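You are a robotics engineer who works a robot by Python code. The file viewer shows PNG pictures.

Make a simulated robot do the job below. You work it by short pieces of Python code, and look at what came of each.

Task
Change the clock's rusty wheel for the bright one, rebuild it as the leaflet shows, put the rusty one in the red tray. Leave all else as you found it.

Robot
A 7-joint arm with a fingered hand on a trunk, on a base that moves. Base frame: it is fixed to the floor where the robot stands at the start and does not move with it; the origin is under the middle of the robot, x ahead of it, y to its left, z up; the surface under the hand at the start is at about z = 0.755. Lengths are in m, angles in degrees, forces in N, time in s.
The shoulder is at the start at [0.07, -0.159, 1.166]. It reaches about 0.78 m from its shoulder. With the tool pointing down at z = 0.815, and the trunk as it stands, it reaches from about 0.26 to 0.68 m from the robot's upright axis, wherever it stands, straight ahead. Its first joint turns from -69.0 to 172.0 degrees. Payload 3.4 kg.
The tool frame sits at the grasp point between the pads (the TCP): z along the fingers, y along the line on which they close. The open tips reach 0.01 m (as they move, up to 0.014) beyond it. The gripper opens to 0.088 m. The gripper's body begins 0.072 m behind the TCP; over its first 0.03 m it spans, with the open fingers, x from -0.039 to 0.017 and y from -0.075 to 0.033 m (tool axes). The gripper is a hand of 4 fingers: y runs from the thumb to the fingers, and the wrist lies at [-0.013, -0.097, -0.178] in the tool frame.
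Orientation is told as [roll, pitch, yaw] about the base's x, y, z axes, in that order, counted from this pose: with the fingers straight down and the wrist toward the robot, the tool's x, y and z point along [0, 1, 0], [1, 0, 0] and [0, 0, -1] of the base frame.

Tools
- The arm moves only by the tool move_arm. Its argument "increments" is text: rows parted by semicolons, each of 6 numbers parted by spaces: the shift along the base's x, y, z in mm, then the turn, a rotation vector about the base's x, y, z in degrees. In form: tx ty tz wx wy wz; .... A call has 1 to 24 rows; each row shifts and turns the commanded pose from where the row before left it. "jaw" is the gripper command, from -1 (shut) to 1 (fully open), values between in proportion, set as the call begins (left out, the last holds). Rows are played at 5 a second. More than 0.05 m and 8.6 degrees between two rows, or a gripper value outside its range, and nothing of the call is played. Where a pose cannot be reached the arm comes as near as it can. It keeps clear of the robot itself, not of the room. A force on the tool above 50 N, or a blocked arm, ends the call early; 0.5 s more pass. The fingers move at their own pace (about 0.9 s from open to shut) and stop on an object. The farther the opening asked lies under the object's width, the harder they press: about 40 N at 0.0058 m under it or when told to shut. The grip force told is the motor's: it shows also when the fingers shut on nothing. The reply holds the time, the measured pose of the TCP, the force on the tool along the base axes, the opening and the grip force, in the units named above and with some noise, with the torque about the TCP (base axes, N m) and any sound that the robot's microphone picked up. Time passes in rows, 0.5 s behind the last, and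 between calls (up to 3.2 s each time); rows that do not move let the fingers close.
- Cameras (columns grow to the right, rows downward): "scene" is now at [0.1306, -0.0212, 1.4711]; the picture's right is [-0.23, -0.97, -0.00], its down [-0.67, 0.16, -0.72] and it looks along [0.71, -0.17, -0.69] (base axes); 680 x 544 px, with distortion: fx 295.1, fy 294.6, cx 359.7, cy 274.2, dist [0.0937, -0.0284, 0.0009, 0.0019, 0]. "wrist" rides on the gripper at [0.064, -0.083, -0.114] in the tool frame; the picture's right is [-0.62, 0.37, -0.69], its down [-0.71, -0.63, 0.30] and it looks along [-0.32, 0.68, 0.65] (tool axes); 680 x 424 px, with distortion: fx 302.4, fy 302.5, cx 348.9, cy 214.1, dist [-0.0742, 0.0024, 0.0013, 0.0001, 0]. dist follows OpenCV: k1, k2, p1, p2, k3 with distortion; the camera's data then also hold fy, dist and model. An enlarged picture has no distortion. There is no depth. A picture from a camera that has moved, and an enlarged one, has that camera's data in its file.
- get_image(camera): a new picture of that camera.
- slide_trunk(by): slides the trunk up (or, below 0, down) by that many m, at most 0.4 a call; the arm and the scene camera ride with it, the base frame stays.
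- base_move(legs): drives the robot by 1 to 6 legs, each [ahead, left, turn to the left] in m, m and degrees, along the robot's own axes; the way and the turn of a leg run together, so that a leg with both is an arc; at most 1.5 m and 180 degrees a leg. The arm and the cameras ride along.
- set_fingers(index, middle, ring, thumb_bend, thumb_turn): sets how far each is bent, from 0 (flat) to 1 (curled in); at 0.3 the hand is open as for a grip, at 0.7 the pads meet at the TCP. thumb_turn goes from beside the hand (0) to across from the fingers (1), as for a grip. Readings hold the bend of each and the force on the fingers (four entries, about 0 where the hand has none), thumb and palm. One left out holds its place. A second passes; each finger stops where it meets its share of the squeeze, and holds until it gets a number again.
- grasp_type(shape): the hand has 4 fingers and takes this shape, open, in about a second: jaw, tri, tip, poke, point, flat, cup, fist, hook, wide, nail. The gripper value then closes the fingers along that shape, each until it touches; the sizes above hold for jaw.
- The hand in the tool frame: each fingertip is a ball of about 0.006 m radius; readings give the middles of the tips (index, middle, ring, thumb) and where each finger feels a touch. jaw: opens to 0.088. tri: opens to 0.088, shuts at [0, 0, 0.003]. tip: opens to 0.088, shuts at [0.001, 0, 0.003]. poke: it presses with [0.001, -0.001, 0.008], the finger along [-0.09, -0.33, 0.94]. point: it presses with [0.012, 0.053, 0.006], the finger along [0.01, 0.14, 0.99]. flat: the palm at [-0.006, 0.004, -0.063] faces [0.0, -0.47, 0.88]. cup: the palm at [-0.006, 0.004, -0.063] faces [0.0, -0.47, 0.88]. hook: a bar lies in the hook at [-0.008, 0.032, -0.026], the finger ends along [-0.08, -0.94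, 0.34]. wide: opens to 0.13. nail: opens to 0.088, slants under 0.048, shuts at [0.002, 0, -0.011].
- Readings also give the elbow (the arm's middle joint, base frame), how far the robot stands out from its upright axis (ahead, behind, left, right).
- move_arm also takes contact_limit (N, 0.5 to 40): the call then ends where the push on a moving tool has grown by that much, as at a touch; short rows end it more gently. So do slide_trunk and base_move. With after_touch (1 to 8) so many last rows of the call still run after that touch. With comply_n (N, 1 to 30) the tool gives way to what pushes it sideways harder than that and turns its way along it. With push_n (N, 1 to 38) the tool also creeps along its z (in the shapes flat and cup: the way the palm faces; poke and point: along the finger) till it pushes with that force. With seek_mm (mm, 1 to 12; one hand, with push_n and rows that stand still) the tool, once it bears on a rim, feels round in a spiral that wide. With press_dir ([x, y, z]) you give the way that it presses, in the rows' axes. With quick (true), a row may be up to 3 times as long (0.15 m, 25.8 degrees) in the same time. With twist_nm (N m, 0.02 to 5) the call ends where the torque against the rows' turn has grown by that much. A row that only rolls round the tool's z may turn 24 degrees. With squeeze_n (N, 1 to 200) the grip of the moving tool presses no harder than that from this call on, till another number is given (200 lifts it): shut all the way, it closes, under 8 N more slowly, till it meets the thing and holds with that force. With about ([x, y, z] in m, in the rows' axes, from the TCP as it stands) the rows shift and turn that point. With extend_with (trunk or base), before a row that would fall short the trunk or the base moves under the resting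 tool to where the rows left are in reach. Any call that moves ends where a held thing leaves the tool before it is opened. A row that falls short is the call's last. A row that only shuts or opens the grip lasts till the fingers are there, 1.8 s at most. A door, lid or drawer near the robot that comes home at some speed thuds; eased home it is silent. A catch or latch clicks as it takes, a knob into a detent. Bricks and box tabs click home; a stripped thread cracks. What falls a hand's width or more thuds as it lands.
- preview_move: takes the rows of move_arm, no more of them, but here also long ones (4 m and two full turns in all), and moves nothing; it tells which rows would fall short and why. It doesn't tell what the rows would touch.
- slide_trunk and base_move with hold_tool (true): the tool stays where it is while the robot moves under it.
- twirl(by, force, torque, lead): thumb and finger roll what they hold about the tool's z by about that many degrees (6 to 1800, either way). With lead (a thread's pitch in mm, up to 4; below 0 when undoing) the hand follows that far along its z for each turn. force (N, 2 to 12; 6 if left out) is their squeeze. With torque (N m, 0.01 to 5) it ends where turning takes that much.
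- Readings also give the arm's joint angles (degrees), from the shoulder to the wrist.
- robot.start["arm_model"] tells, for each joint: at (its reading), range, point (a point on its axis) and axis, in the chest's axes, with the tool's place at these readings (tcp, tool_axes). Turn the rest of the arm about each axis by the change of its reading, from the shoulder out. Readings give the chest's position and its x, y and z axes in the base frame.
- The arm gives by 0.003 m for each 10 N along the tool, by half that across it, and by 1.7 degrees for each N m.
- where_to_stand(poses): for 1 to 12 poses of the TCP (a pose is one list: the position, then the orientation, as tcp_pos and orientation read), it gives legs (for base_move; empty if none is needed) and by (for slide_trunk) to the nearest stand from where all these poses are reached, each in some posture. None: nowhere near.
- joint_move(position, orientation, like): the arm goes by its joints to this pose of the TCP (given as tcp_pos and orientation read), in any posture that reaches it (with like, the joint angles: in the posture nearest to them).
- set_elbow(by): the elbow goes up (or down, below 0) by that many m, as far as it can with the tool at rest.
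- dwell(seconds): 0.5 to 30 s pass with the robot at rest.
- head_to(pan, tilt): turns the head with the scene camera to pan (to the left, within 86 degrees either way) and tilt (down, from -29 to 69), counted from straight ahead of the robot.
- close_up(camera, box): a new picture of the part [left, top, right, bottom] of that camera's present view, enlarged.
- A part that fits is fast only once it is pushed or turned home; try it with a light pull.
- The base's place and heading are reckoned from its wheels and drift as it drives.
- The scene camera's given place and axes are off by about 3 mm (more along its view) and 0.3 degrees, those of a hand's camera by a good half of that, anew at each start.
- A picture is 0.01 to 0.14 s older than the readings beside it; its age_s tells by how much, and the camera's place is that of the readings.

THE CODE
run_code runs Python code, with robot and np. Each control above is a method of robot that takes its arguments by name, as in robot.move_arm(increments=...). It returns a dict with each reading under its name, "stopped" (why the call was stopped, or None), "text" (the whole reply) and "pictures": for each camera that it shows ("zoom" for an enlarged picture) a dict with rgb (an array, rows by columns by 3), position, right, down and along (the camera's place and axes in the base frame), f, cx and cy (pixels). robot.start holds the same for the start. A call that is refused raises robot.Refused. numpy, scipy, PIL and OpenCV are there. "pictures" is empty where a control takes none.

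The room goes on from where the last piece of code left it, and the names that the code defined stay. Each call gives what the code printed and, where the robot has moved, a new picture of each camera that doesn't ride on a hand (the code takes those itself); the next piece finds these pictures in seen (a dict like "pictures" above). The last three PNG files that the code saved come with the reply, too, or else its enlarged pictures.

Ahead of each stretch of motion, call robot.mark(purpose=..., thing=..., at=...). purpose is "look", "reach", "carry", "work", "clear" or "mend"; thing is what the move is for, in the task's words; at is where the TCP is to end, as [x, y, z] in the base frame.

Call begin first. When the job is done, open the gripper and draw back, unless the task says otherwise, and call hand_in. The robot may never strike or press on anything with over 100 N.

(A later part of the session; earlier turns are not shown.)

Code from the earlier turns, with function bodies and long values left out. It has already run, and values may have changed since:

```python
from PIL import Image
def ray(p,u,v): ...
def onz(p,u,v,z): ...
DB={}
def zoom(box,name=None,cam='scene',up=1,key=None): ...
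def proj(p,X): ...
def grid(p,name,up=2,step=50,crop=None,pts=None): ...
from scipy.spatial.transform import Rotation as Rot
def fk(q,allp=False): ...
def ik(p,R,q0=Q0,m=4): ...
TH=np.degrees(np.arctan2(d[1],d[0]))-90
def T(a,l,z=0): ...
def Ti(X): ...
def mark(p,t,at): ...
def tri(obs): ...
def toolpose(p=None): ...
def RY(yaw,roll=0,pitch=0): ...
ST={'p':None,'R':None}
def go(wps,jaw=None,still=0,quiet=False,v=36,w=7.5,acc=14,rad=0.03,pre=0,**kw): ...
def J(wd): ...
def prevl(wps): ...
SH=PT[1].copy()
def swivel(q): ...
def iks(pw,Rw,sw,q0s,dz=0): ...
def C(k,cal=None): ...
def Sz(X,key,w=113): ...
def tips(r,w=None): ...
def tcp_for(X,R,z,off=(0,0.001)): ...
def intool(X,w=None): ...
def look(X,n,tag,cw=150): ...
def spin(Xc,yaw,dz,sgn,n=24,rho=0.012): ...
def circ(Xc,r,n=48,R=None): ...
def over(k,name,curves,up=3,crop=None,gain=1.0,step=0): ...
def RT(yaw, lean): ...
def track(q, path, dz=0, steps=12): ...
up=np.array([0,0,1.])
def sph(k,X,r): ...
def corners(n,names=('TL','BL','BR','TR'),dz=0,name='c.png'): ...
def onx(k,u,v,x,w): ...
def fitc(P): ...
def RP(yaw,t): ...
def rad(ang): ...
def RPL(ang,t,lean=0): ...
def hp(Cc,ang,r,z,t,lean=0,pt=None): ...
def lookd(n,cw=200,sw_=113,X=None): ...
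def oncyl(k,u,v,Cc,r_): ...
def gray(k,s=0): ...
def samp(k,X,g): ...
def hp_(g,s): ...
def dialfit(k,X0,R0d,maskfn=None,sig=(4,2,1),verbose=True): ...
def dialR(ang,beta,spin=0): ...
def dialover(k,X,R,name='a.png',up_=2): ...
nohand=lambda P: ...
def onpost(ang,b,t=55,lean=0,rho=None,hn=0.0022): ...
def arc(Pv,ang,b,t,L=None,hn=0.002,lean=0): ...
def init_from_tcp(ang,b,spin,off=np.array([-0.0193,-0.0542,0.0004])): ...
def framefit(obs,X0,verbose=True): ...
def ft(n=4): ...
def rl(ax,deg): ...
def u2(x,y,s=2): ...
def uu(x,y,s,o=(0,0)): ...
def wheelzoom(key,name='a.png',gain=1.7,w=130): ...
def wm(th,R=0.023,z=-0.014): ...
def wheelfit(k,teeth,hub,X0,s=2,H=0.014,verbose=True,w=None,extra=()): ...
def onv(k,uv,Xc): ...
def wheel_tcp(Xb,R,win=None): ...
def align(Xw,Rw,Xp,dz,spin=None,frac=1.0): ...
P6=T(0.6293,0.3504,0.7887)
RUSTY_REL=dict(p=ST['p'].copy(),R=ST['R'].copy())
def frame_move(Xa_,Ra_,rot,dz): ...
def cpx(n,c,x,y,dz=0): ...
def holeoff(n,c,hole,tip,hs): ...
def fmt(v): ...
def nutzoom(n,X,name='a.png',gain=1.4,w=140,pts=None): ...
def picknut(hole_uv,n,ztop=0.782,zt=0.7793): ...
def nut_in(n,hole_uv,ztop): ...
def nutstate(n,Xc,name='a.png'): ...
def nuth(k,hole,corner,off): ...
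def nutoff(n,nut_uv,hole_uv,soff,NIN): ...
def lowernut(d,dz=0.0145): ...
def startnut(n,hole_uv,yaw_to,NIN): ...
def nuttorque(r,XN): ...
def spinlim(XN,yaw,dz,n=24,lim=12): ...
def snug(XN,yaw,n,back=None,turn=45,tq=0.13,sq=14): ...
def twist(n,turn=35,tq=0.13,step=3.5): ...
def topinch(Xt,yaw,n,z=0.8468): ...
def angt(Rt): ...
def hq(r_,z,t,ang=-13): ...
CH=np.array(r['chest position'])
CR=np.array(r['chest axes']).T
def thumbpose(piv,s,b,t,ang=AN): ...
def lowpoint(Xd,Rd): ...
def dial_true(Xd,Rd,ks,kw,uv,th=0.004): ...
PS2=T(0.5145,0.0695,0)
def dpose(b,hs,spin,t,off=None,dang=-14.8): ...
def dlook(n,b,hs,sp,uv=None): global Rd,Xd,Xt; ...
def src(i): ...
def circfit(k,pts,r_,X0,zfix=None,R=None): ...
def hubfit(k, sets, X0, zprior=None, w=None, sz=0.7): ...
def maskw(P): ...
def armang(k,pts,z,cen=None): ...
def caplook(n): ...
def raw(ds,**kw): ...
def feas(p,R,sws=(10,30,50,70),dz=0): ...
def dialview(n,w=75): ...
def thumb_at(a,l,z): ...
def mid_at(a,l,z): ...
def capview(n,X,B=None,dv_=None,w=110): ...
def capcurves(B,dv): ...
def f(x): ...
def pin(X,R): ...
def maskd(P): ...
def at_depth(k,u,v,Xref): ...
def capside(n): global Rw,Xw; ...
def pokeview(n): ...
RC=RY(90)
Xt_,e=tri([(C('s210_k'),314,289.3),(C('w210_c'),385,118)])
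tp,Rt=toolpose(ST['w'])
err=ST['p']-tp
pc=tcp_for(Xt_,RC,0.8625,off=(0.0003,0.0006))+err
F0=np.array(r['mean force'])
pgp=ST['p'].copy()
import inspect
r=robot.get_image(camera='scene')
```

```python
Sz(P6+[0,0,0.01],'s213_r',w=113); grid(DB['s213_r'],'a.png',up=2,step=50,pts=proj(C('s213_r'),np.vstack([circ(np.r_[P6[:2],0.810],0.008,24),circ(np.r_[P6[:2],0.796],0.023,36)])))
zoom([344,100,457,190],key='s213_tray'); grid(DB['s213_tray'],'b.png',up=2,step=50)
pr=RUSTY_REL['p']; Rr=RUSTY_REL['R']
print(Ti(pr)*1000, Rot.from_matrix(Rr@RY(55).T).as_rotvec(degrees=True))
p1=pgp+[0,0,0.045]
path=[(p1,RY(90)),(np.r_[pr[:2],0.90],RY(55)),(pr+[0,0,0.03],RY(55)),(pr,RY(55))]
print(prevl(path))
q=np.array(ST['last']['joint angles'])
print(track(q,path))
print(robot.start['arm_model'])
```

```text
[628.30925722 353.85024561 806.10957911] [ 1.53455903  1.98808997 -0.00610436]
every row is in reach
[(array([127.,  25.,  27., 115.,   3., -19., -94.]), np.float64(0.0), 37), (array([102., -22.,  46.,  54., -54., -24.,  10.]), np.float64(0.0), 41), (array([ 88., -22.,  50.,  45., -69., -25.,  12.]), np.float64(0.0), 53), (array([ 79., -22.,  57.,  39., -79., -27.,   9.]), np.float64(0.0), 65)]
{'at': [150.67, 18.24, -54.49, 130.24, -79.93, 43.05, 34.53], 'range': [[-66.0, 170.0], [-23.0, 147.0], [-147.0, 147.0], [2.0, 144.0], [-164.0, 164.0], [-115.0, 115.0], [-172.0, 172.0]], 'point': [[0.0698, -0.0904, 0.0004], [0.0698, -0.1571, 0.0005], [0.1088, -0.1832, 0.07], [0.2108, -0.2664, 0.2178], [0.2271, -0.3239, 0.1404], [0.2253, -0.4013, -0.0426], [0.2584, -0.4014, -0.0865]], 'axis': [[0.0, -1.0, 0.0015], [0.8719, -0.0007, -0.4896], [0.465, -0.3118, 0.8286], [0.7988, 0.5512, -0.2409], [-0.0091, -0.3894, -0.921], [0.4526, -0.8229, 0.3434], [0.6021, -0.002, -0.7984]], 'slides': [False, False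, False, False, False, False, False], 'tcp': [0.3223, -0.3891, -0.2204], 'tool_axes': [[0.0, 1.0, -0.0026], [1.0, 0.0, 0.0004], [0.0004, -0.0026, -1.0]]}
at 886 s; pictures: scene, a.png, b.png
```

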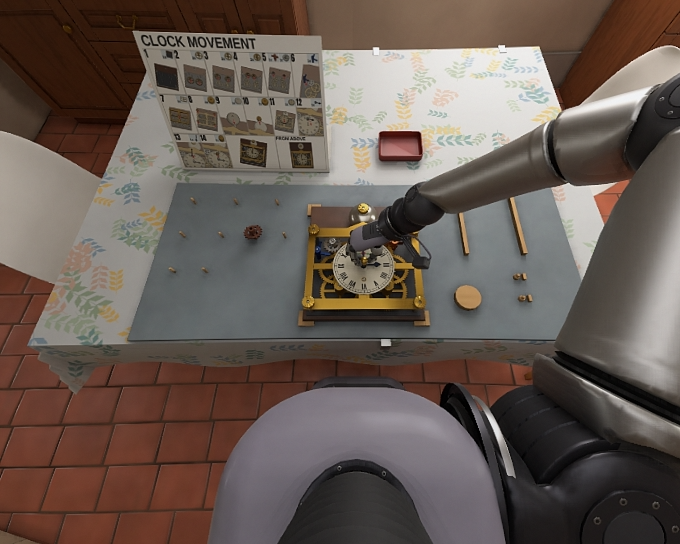

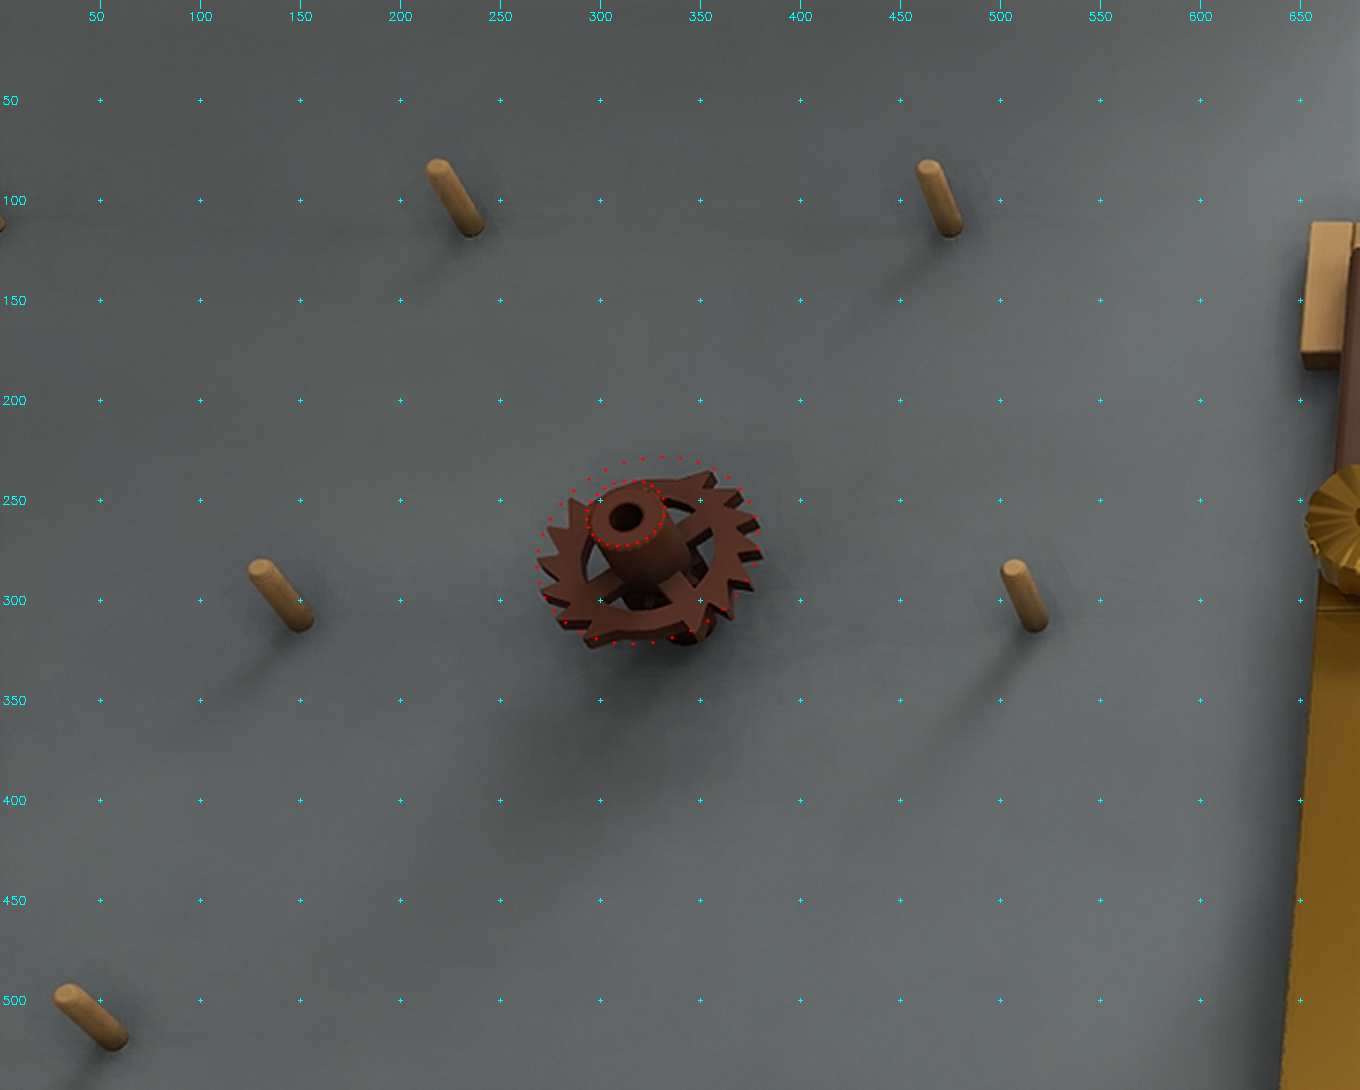

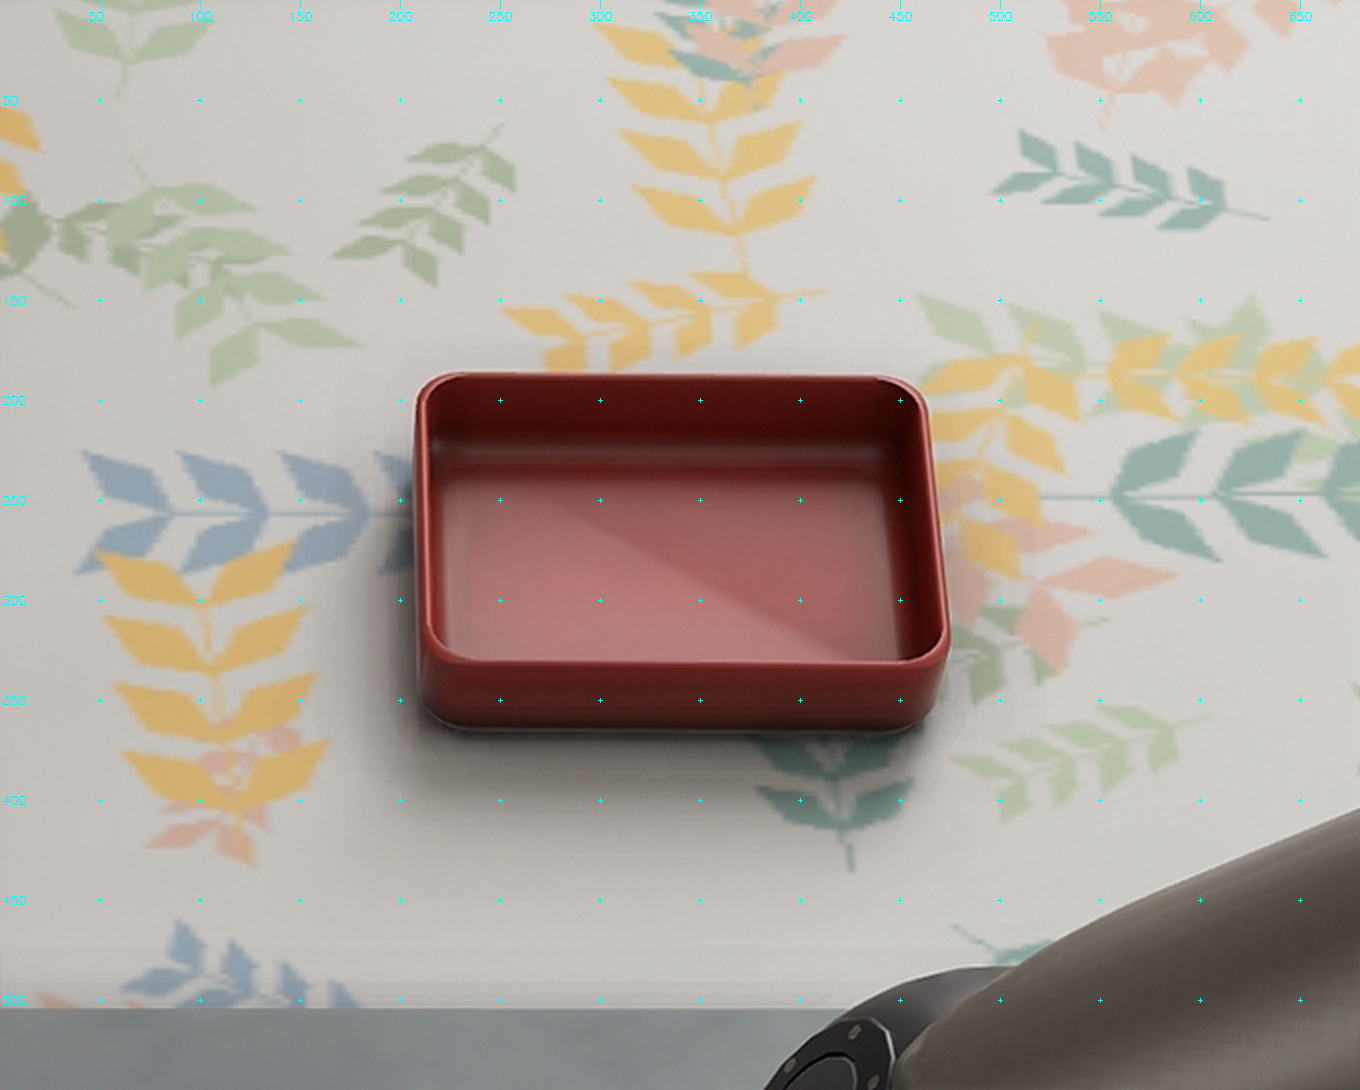

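```python
for k in ['s0_tray','s2_tray','s213_tray']: print(k,DB[k]['position'],DB[k]['f'])
grid(DB['s0_tray'],'a.png',up=2,step=50); grid(DB['s2_tray'],'b.png',up=2,step=50)
p=C('s213_tray')
for z in (0.755,0.76,0.765):
    b=onz(p,340,364,z); print('near bottom',z,(Ti(b)*1000).round(1))
for z in (0.78,0.785,0.79,0.795):
    print(z,[(Ti(onz(p,u,v,z))*1000).round(1) for u,v in [(340,332),(340,186),(209,260),(470,260)]])
```

```text
s0_tray [ 0.1306 -0.0212  1.4711] 1781.8
s2_tray [0.2323 0.0399 1.4429] 1805.0
s213_tray [0.2332 0.0406 1.4456] 1803.7
near bottom 0.755 [901.9 -43.8 755. ]
near bottom 0.76 [896.9 -42.9 760. ]
near bottom 0.765 [892.  -41.9 765. ]
0.78 [array([897.6, -40.4, 780. ]), array([996.5, -46. , 780. ]), array([945.2,  22.2, 780. ]), array([ 945.4, -107.9,  780. ])]
0.785 [array([892.5, -39.5, 785. ]), array([990.7, -45. , 785. ]), array([939.8,  22.7, 785. ]), array([ 939.9, -106.5,  785. ])]
0.79 [array([887.4, -38.5, 790. ]), array([984.8, -44.1, 790. ]), array([934.3,  23.1, 790. ]), array([ 934.5, -105. ,  790. ])]
0.795 [array([882.3, -37.6, 795. ]), array([979. , -43.1, 795. ]), array([928.8,  23.6, 795. ]), array([ 929. , -103.6,  795. ])]
at 886 s; pictures: a.png, b.png
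```

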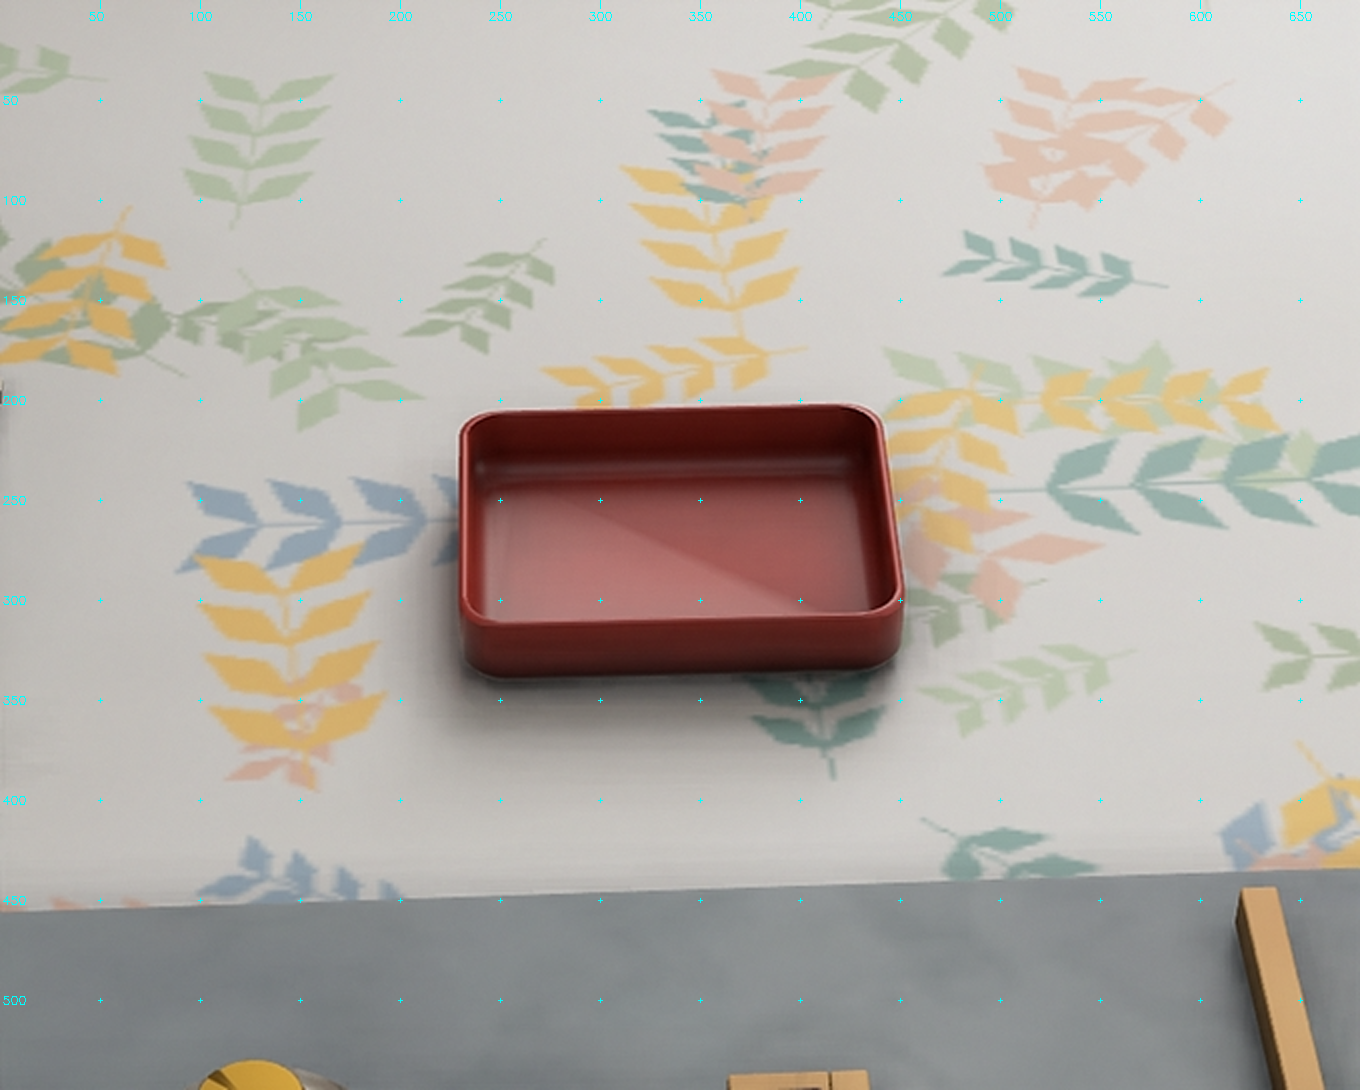

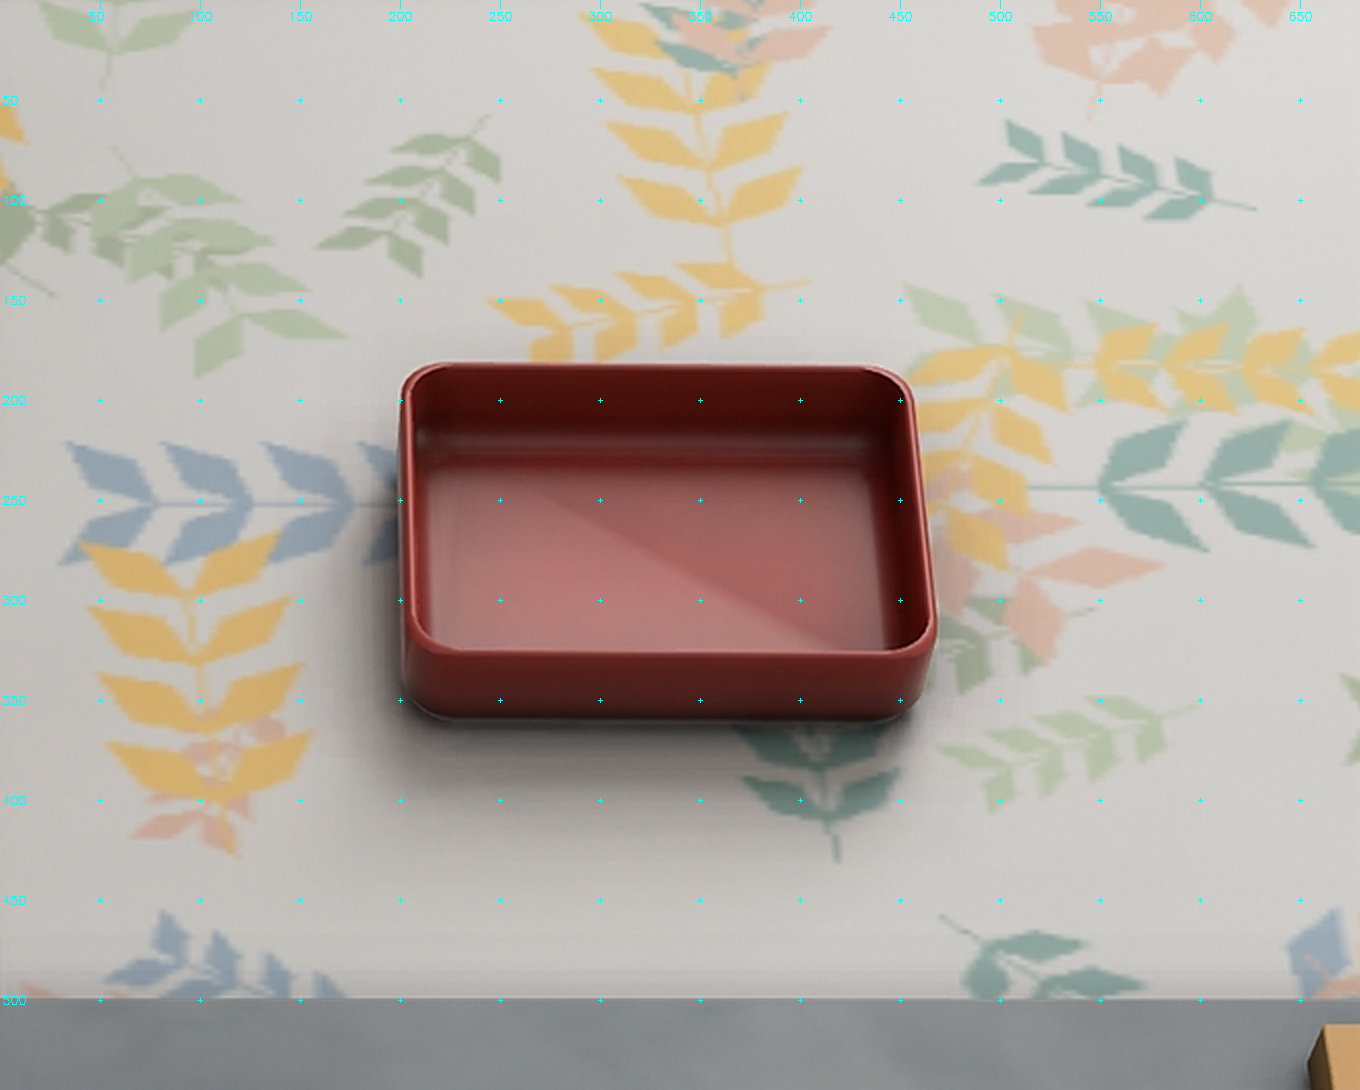

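```python
print(tri([('s0_tray',412.5,387),('s213_tray',426,435)]), Ti(tri([('s0_tray',412.5,387),('s213_tray',426,435)])[0]))
print(Ti(tri([('s0_tray',403,174),('s213_tray',411,145)])[0]))
print(Ti(tri([('s0_tray',584,144),('s213_tray',634,109)])[0]))
S=DB['s213']
print('table edge',Ti(onz(S,340,342,0.765))*1000,'cloth hem',[(Ti(onz(S,340,361,z))*1000).round() for z in (0.7,0.65,0.6)])
print('chest front',[(Ti(onz(S,360,387,z))*1000).round() for z in (1.25,1.2,1.15,1.1)])
print('base front',[(Ti(onz(S,360,377,z))*1000).round() for z in (1.2,1.1,1.0,0.9,0.7,0.3,0.2)])
print(robot.start['text'])
for yaw in (0,15,30):
    P=T(0.925,-0.041,0.81)
    try:
        r=robot.where_to_stand(poses=[list(P)+[0,0,TH+yaw],list(P+[0,0,0.08])+[0,0,TH+yaw]]); print(yaw,r['text'].split('\n')[:4])
    except Exception as e: print(e)
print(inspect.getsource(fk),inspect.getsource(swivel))
```

```text
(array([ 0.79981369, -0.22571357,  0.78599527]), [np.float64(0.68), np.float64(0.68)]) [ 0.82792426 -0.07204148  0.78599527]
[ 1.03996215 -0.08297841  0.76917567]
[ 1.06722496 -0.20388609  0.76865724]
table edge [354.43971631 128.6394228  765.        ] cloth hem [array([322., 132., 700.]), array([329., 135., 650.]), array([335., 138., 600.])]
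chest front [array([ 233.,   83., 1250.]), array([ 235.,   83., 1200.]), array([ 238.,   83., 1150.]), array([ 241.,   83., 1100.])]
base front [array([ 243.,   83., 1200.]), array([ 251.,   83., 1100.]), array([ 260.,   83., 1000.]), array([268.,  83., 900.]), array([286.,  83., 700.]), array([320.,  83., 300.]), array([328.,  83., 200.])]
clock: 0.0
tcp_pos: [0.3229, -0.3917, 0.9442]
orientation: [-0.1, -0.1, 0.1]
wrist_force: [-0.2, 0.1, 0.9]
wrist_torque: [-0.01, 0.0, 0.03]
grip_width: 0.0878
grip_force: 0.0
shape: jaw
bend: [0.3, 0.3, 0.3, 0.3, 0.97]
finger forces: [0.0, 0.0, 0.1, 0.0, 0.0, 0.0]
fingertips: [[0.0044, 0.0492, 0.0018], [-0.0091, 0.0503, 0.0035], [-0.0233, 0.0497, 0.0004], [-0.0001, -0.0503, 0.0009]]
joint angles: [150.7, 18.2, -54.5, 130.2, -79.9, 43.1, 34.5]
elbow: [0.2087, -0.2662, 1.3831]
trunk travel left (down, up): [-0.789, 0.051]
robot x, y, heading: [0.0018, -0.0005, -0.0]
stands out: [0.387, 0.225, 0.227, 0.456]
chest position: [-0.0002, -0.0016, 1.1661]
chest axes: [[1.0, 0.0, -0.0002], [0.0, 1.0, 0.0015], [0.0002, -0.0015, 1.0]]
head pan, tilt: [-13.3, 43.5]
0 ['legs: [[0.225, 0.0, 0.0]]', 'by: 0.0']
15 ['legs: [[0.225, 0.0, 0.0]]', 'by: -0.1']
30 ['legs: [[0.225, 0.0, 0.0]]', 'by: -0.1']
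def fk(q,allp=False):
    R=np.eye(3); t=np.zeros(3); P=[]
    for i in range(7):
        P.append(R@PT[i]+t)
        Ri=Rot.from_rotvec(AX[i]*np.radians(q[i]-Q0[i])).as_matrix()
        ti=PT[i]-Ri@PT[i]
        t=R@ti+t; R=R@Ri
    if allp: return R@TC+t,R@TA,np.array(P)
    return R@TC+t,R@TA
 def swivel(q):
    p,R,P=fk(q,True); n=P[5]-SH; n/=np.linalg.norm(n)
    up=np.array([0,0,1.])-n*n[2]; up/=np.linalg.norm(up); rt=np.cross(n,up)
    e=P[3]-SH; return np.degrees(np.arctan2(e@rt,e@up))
at 886 s; pictures: scene
```

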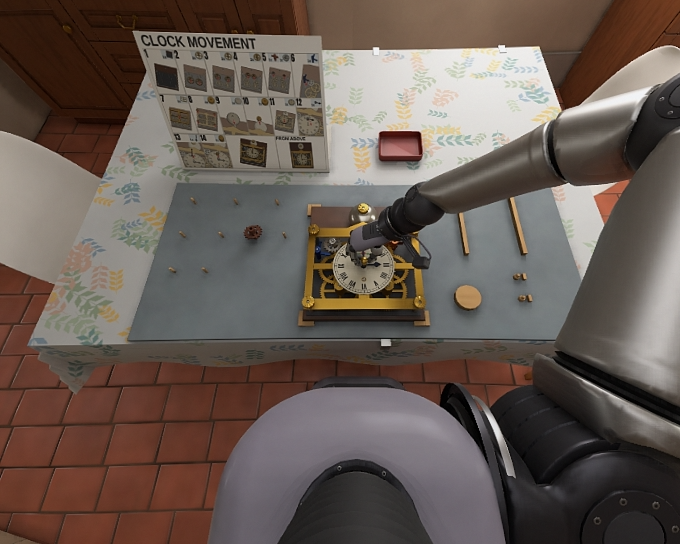

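```python
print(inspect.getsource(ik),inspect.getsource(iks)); print(CR,CH,SH)
# any wrist picture that shows the robot's own trunk?
Xc=np.array([0.126,0.0624,0.72])+T(0.08,0,0)
for k,p in DB.items():
    if k.startswith('w') and isinstance(p,dict) and p.get('dist') is not None:
        d=Xc-p['position']; c=d@p['along']/np.linalg.norm(d)
        if c>0.55:
            uv=proj(p,Xc)[0]
            if -30<uv[0]<710 and -30<uv[1]<450: print(k,uv.round())
```

```text
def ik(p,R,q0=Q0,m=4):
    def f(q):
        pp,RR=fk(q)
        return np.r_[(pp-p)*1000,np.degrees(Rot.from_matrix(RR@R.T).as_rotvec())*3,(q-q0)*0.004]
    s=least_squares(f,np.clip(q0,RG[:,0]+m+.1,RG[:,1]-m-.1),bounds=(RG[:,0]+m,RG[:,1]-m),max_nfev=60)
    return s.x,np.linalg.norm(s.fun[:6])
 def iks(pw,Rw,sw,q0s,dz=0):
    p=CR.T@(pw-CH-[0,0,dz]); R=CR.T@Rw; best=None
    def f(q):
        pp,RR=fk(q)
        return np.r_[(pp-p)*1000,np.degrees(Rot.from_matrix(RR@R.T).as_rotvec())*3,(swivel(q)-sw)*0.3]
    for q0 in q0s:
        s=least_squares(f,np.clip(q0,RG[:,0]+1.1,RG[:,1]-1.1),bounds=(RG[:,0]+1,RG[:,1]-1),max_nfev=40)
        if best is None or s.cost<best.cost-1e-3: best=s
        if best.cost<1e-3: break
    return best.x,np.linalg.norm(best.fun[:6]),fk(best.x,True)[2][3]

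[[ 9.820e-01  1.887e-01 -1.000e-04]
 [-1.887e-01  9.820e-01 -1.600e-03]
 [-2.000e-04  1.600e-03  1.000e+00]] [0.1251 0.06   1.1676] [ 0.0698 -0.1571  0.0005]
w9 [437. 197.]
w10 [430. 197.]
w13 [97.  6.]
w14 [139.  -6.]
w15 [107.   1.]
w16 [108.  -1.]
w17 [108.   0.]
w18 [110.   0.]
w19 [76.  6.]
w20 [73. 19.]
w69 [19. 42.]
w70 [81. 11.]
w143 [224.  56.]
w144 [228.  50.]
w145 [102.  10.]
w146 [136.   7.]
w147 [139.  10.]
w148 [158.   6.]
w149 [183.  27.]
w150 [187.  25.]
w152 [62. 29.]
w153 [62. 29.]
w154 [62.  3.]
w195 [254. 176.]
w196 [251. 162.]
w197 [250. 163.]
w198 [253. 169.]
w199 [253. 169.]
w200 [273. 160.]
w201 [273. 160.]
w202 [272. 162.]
at 886 s; pictures: none, as the robot has not moved
```

```python
AXc=np.array([0.126,0.0624,0])
for k,nm in (('w9','a.png'),('w195','b.png')):
    p=DB[k]; pts=[]
    for z in (0.3,0.5,0.7,0.765,0.9):
        for r_ in (0.13,):
            pts.append(circ(AXc+[0,0,z],r_,60))
    grid(p,nm,up=2,step=0,pts=proj(p,np.vstack(pts))); print(k,Ti(p['position']))
```

```text
w9 [ 0.69439543 -0.09899387  0.9673    ]
w195 [0.52871742 0.01562484 0.9973    ]
at 886 s; pictures: a.png, b.png
```

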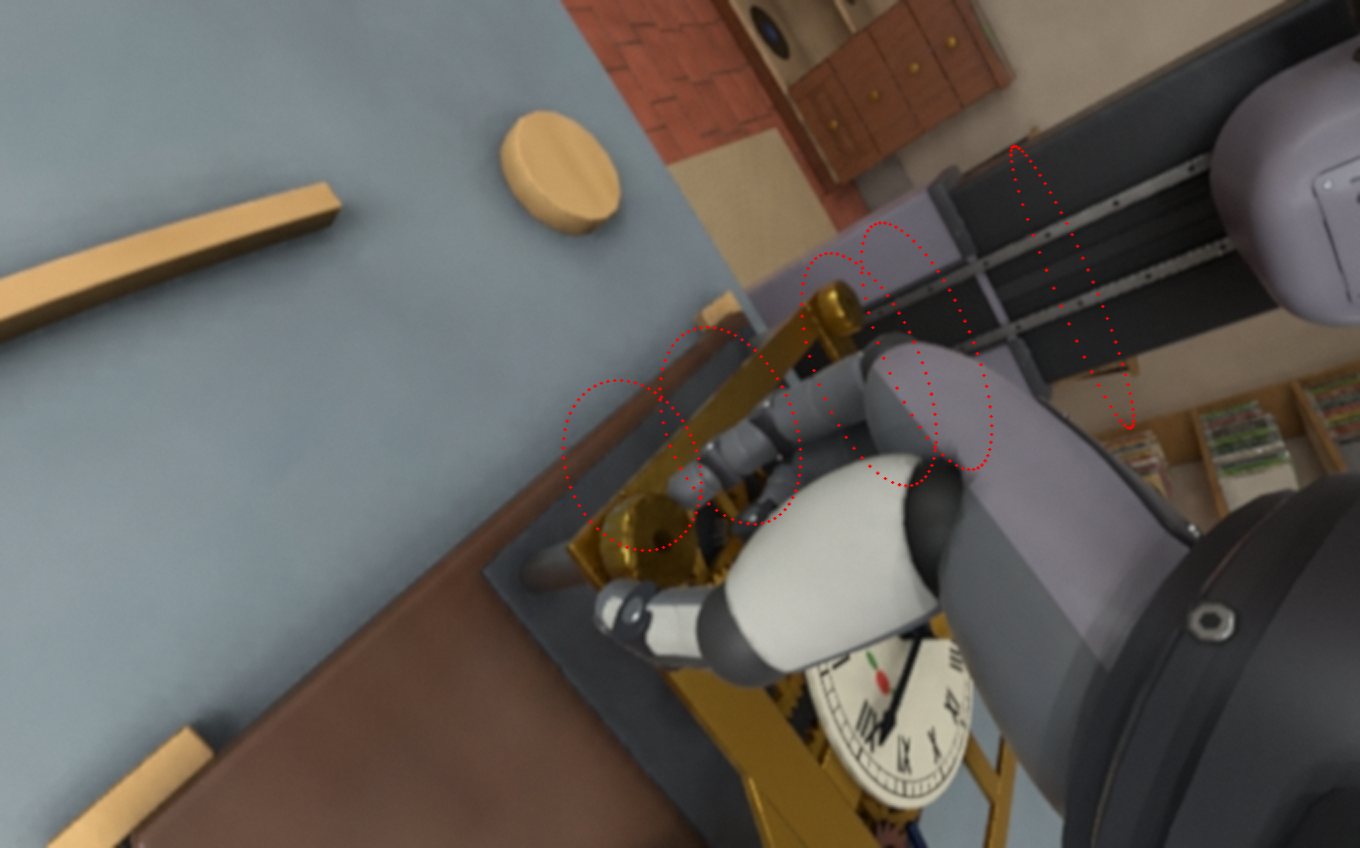

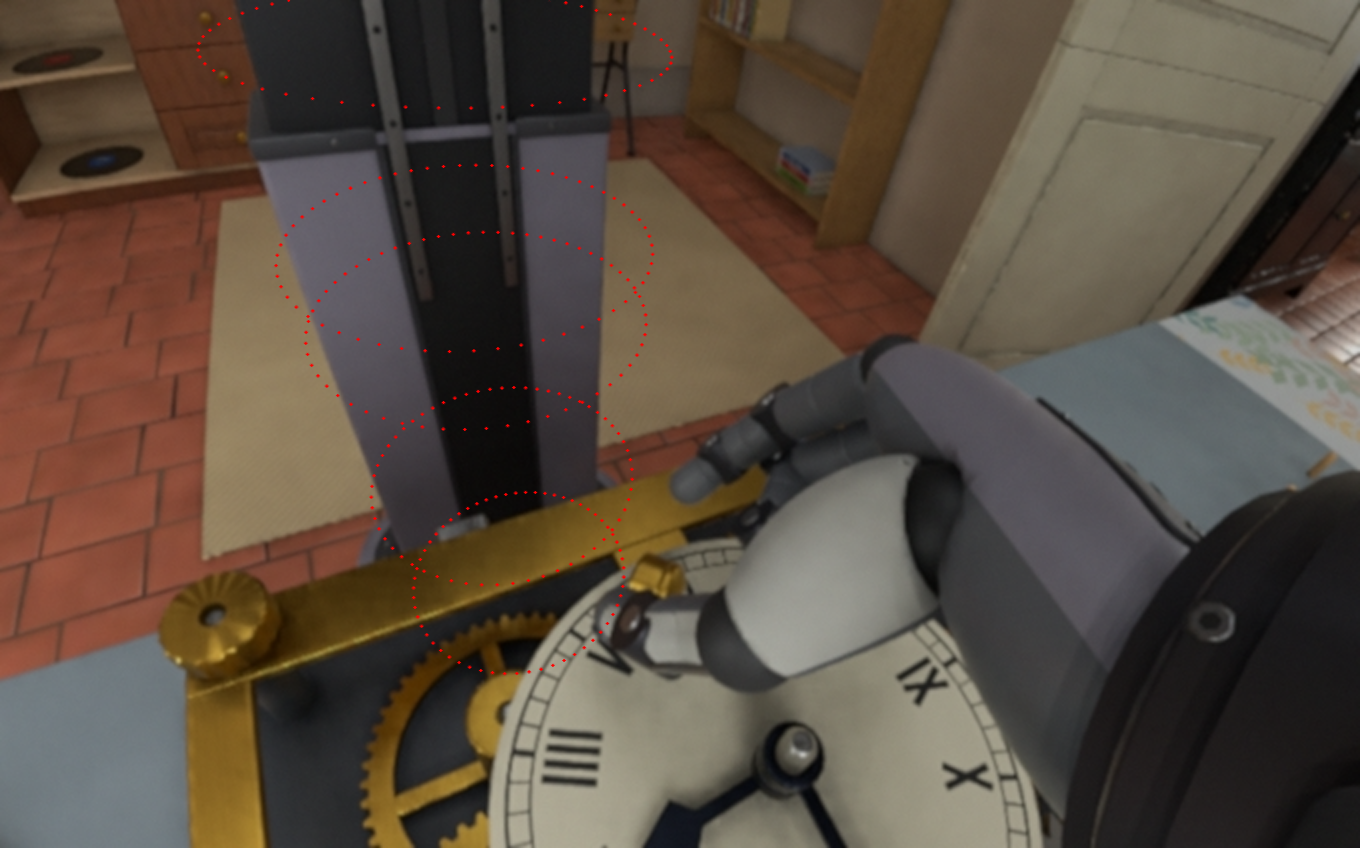

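```python
for a,b in [((393,135),(985,263)),((498,130),(1015,330)),((252,140),(935,185)),((608,115),(1045,385))]:
    X,e=tri([('w195',a[0]/2,a[1]/2),('w9',b[0]/2,b[1]/2)]); print((Ti(X)*1000).round(),e)
print('axis',Ti(AXc)*1000)
print('chest bottom', [(Ti(o+d*s)*1000).round() for o,d in [ray(DB['w9'],1212/2,180/2)] for s in (0.5,0.55,0.6)])
# reach study
Ptr=T(0.930,-0.041,0.81)
q0=np.array([100,10,10,60,0,20,0.])
for fw in (0.12,0.15,0.18,0.2):
    for dz in (0,-0.08):
        for yaw,tilt in ((0,0),(20,0),(40,0)):
            q,e,el=iks(Ptr-T(fw,0,0),RY(yaw),30,[q0],dz=dz)
            print(fw,dz,yaw,q.round(),round(e,1))
```

```text
[ 77.  44. 831.] [np.float64(2.43), np.float64(2.43)]
[ 88. 114. 832.] [np.float64(0.81), np.float64(0.81)]
[ 32. -42. 817.] [np.float64(1.64), np.float64(1.64)]
[ 28. 213. 819.] [np.float64(7.35), np.float64(7.35)]
axis [112.09570275  84.87822703   0.        ]
chest bottom [array([ 211.,   24., 1006.]), array([ 163.,   36., 1010.]), array([ 115.,   49., 1014.])]
0.12 0 0 [ 87.   7.  29.  36. -56. -22.  30.] 0.0
0.12 0 20 [ 82.   7.  30.  24. -13. -27. -29.] 0.0
0.12 0 40 [ 76.   8.  46.  12. -13. -40. -60.] 12.4
0.12 -0.08 0 [102.  10.  28.  51. -60. -25.  36.] 0.0
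0.12 -0.08 20 [ 99.  12.  28.  44. -21. -25. -19.] 0.0
0.12 -0.08 40 [ 89.   9.  30.  21.   0. -45. -56.] 0.0
0.15 0 0 [ 95.  11.  27.  55. -84. -17.  59.] 0.0
0.15 0 20 [ 93.  14.  28.  50. -24. -14. -18.] 0.0
0.15 0 40 [ 87.  13.  29.  34.   6. -32. -64.] 0.0
0.15 -0.08 0 [108.  14.  27.  65. -77. -21.  54.] 0.0
0.15 -0.08 20 [107.  16.  26.  61. -31. -17.  -9.] 0.0
0.15 -0.08 40 [102.  16.  27.  50.   1. -31. -57.] 0.0
0.18 0 0 [100.  14.  26.  68.  72.  18. -96.] 0.0
0.18 0 20 [ 99.  17.  26.  64. -47.  -7.   5.] 0.0
0.18 0 40 [ 95.  18.  27.  54.   9. -21. -69.] 0.0
0.18 -0.08 0 [113.  16.  25.  77. -93. -21.  72.] 0.0
0.18 -0.08 20 [112.  19.  24.  74. -46. -12.   7.] 0.0
0.18 -0.08 40 [109.  20.  25.  65.   2. -23. -58.] 0.0
0.2 0 0 [103.  16.  25.  76.  60.  19. -83.] 0.0
0.2 0 20 [102.  19.  25.  72. -87.  -5.  45.] 0.0
0.2 0 40 [ 99.  20.  25.  63.  13. -16. -73.] 0.0
0.2 -0.08 0 [ 116.   18.   24.   84. -104.  -21.   83.] 0.0
0.2 -0.08 20 [115.  21.  23.  81. -63.  -9.  23.] 0.0
0.2 -0.08 40 [112.  22.  23.  73.   3. -19. -60.] 0.0
at 886 s; pictures: none, as the robot has not moved
```

```python
import linecache
n=0
for i in range(1,300):
    try: s=''.join(linecache.getlines('code%d'%i))
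    except Exception: s=''
    if 'mark(' in s and ('rusty' in s or 'bright' in s):
        print('-----',i); print(s[:900]); n+=1
        if n>11: break
for yaw in (55,70,80):
    path=[(p1,RY(90)),(np.r_[pr[:2],0.90],RY(yaw)),(pr+[0,0,0.03],RY(yaw)),(pr,RY(yaw))]
    print(yaw,prevl(path),track(q if False else np.array(ST['last']['joint angles']),path)[-1])
```

```text
----- 54
tp,Rt=rebase()
NP['BR']=np.r_[(tp+Rt@np.array([0.0005,0.0005,0]))[:2],ZM+0.014]
mark('clear','near right frame nut',tp+[0,0,0.04])
r=go([(tp+[0,0,0.03],RY(70))],jaw=J(0.040),pre=2,v=20,acc=10,quiet=True)
XL=LM['nutTL']+T(-0.0006,-0.0011,0.002)
YO=88
mark('reach','far left frame nut',orb_pose(XL,RY(YO),0.025,YO,0.848))
wps=[(T(0.555,-0.13,0.89),RY(72)),(orb_pose(XL,RY(YO),0.025,YO,0.885),RY(YO)),(orb_pose(XL,RY(YO),0.025,YO,0.860),RY(YO))]
prev(wps)
r=go(wps,jaw=J(OJ),v=36,acc=12,still=1); print(r['fingertips'])
DB['w22']=ST['w']; Wz(XL,'w22_tl',w=150); Sz(XL,'s22_tl'); Sz((NP['TR']+NP['BR'])/2,'s22_pk')
Wz(LM['rustypin']-[0,0,0.012],'w22_rusty',w=220)
grid(DB['w22_tl'],'a.png',pts=proj(C('w22_tl'),np.vstack([tips(r),XL])));grid(DB['s22_tl'],'b.png',up=3,step=20,crop=(200,100,640,400),pts=proj(C('s22_tl'),np.vstack([tips(r),XL])));grid(DB['w22_rusty'],'c.png',pts=proj(C('w22_rusty'),np.ar
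----- 160
p=ST['p']; yy=ST['R'][:,1]
r=go([(p+yy*0.004+up*0.012,None),(p+yy*0.004+up*0.055,None)],v=16,acc=6,rad=0.004,quiet=True)
print(r['stopped'],r['finger forces'])
mark('reach','rusty wheel',tcp_for(RW,RWH,0.823))
r=go(wps2,jaw=J(0.032),still=1,v=40,acc=16); print(r['fingertips'])
look(RW,87,'r',cw=170)

----- 167
mark('carry','rusty wheel',T(0.632,0.352,0.806))
p=ST['p']+RWH[:,1]*0.0008
r=go([(p+up*0.002,None),(p+up*0.016,None)],v=3.5,acc=2,still=2,contact_limit=3,rad=0.001); print(r['fingertips'],r.get('touch'))
look(RW+up*0.005,90,'r',cw=170)

----- 178
RUSTY_REL=dict(p=ST['p'].copy(),R=ST['R'].copy())
mark('clear','rusty wheel',ST['p']+up*0.028)
BW=T(0.6285,0.275,0.810)
pb=tcp_for(BW,RWH,0.828,off=(-0.0015,-0.001))-T(-0.0005,0.0015,0)
wps=[(ST['p']+up*0.03,None),(pb+up*0.012+T(0,0.015,0),RY(20)),(pb,RWH)]
print(prevl(wps+[(pb-up*0.022,None)]))
r=grip(J(0.032),3,quiet=True); print(r['fingertips'])
mark('reach','bright wheel',pb-up*0.022)
r=go(wps,v=24,acc=10,still=1,rad=0.015); print(r['fingertips'])
DB['w96']=ST['w']; Wz(BW-up*0.008,'w96_w',w=150); p=dict(DB['w96_w']); grid(p,'a.png',up=2,step=0,pts=proj(C('w96_w'),np.vstack([tips(r),BW])))

----- 181
mark('carry','bright wheel',T(0.583,0.1445,0.8265))
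r=go([(ST['p']+up*0.027,None)],v=5,acc=3,contact_limit=3,quiet=True); print(r['stopped'],r['wrist_force'],r['finger forces'])
if r['stopped'] is None:
    pc=T(0.583,0.1437,0.879)
    wps=[(T(0.622,0.262,0.897),None),(pc+up*0.02+T(0.001,0.004,0),None),(pc,None)]
    r=go(wps,v=24,acc=10,still=1,rad=0.014); print(r['fingertips'],r.get('touch'))
    wheelzoom('w98_w',gain=1.3); DB['w98']=ST['w']; Sz(RW+up*0.01,'s98_p'); u,v=proj(C('s98_p'),RW)[0]; o=(int(u)-120,int(v)-110); grid(DB['s98_p'],'b.png',up=4,step=20,crop=(o[0],o[1],o[0]+240,o[1]+200))

----- 187
mark('clear','bright wheel',ST['p']+up*0.06)
FR=T(0.6772,-0.2591,0.785); RFG=RY(47)
pfr=FR+T(0.0024,0.0004,0); pfr[2]=0.7783
wps=[(ST['p']+up*0.055,None),(T(0.66,-0.20,0.875),RFG),(pfr+up*0.055,RFG),(pfr+up*0.032,RFG)]
print(prevl(wps+[(pfr,None)])); print(len(plan(wps,v=40,acc=14,rad=0.02)[0]))
r=grip(J(0.032),3,quiet=True); print(r['fingertips'],r['finger forces'])
wheelzoom('w102_w',gain=1.3); DB['w102']=ST['w']

55 every row is in reach (array([ 79., -22.,  57.,  39., -79., -27.,   9.]), np.float64(0.0), 65)
70 would fall short: row 4 (row 4: the arm would meet the robot's body; short by 0.014 m and 0.0 degrees; the last pose is in reach with the trunk moved by -0.05 m; with extend_with the robot looks for a place from which the rows are in reach) (array([ 67., -22.,  90.,  27., -91., -40., -28.]), np.float64(1.2), 104)
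80 would fall short: row 3, 4 (row 3: the arm would meet the robot's body; short by 0.021 m and 0.0 degrees; the last pose is in reach with the trunk moved by -0.05 m; with extend_with the robot looks for a place from which the rows are in reach) (array([ 67., -22.,  90.,  25., -81., -43., -45.]), np.float64(8.5), 103)
at 886 s; pictures: scene
```

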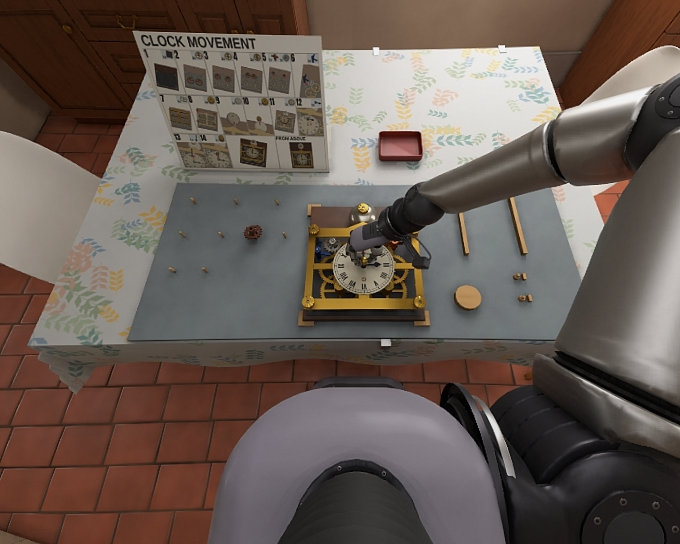

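```python
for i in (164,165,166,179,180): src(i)
for yaw in (40,45,50,55):
    path=[(p1,RY(90)),(np.r_[pr[:2],0.90],RY(yaw)),(pr+[0,0,0.03],RY(yaw)),(pr,RY(yaw))]
    print(yaw,prevl(path),track(np.array(ST['last']['joint angles']),path)[-1])
```

```text
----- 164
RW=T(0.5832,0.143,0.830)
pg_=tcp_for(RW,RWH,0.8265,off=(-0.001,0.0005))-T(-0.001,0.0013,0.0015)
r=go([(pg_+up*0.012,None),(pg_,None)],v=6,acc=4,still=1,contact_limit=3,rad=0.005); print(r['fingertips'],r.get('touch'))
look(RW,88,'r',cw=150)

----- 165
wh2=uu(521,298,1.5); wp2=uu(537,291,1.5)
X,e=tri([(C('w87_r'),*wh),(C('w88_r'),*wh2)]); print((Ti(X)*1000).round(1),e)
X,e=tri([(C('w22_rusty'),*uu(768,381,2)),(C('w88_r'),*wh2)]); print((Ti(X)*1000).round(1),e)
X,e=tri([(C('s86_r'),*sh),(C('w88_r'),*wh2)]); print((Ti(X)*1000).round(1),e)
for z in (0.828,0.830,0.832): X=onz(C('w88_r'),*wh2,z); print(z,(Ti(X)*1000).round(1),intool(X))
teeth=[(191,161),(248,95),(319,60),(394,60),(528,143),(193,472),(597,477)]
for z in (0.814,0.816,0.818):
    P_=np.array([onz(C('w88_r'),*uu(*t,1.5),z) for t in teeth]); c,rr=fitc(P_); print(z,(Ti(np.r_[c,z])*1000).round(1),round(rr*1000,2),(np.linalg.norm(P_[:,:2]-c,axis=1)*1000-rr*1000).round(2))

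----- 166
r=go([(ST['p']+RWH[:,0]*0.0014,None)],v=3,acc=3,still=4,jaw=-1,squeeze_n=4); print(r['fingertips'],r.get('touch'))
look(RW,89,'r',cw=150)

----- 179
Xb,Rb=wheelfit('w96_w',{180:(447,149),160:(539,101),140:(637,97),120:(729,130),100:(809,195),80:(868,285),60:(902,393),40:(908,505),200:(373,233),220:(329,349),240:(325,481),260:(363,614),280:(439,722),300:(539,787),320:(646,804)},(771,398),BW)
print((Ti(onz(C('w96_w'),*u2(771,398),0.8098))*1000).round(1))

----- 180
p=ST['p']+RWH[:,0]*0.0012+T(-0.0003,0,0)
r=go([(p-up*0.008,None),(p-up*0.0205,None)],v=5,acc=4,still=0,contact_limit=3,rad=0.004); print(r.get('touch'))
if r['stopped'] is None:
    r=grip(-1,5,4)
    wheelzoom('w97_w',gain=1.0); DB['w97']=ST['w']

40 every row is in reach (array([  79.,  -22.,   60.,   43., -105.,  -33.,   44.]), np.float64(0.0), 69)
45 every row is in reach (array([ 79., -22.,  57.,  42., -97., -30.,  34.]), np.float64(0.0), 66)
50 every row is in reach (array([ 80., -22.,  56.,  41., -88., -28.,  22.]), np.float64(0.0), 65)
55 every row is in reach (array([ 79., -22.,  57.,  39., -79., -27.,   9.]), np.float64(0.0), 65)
at 886 s; pictures: scene
```

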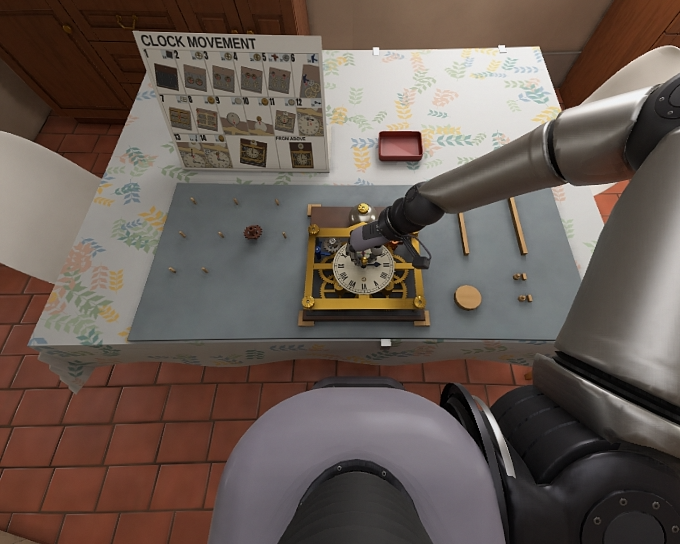

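```python
mark('clear','cap',pgp+up*0.045)
r=go([(pgp,None)],v=3,acc=3,still=2,jaw=J(0.032)); print(r['fingertips'],r.get('touch'))
dialview(214)
```

```text
table pose [512.7  69.  862.9] err [-0.9 -1.2 -1.8] rot err [-0.01  0.14  0.07]
clock: 887.5 | wrist_force: [-0.7, -0.6, 0.4] | wrist_torque: [0.01, 0.01, -0.01] | grip_width: 0.0301 | grip_force: 0.1 | finger forces: [0.1, 0.0, 0.0, 0.1, 0.0, 0.0] | joint angles: [118.1, 24.8, 28.1, 110.9, 1.7, -15.6, -97.7] | stopped: None
   > mean force: [-0.02, -0.02, 0.08]
   > joints allow a turn about the tool's z of: [360.0, -160.0]
[[0.0072, 0.0221, 0.003], [-0.0076, 0.0214, 0.0029], [-0.021, -0.0067, -0.0465], [0.0002, -0.0222, 0.003]] None
at 888 s; pictures: scene, b.png, a.png
```

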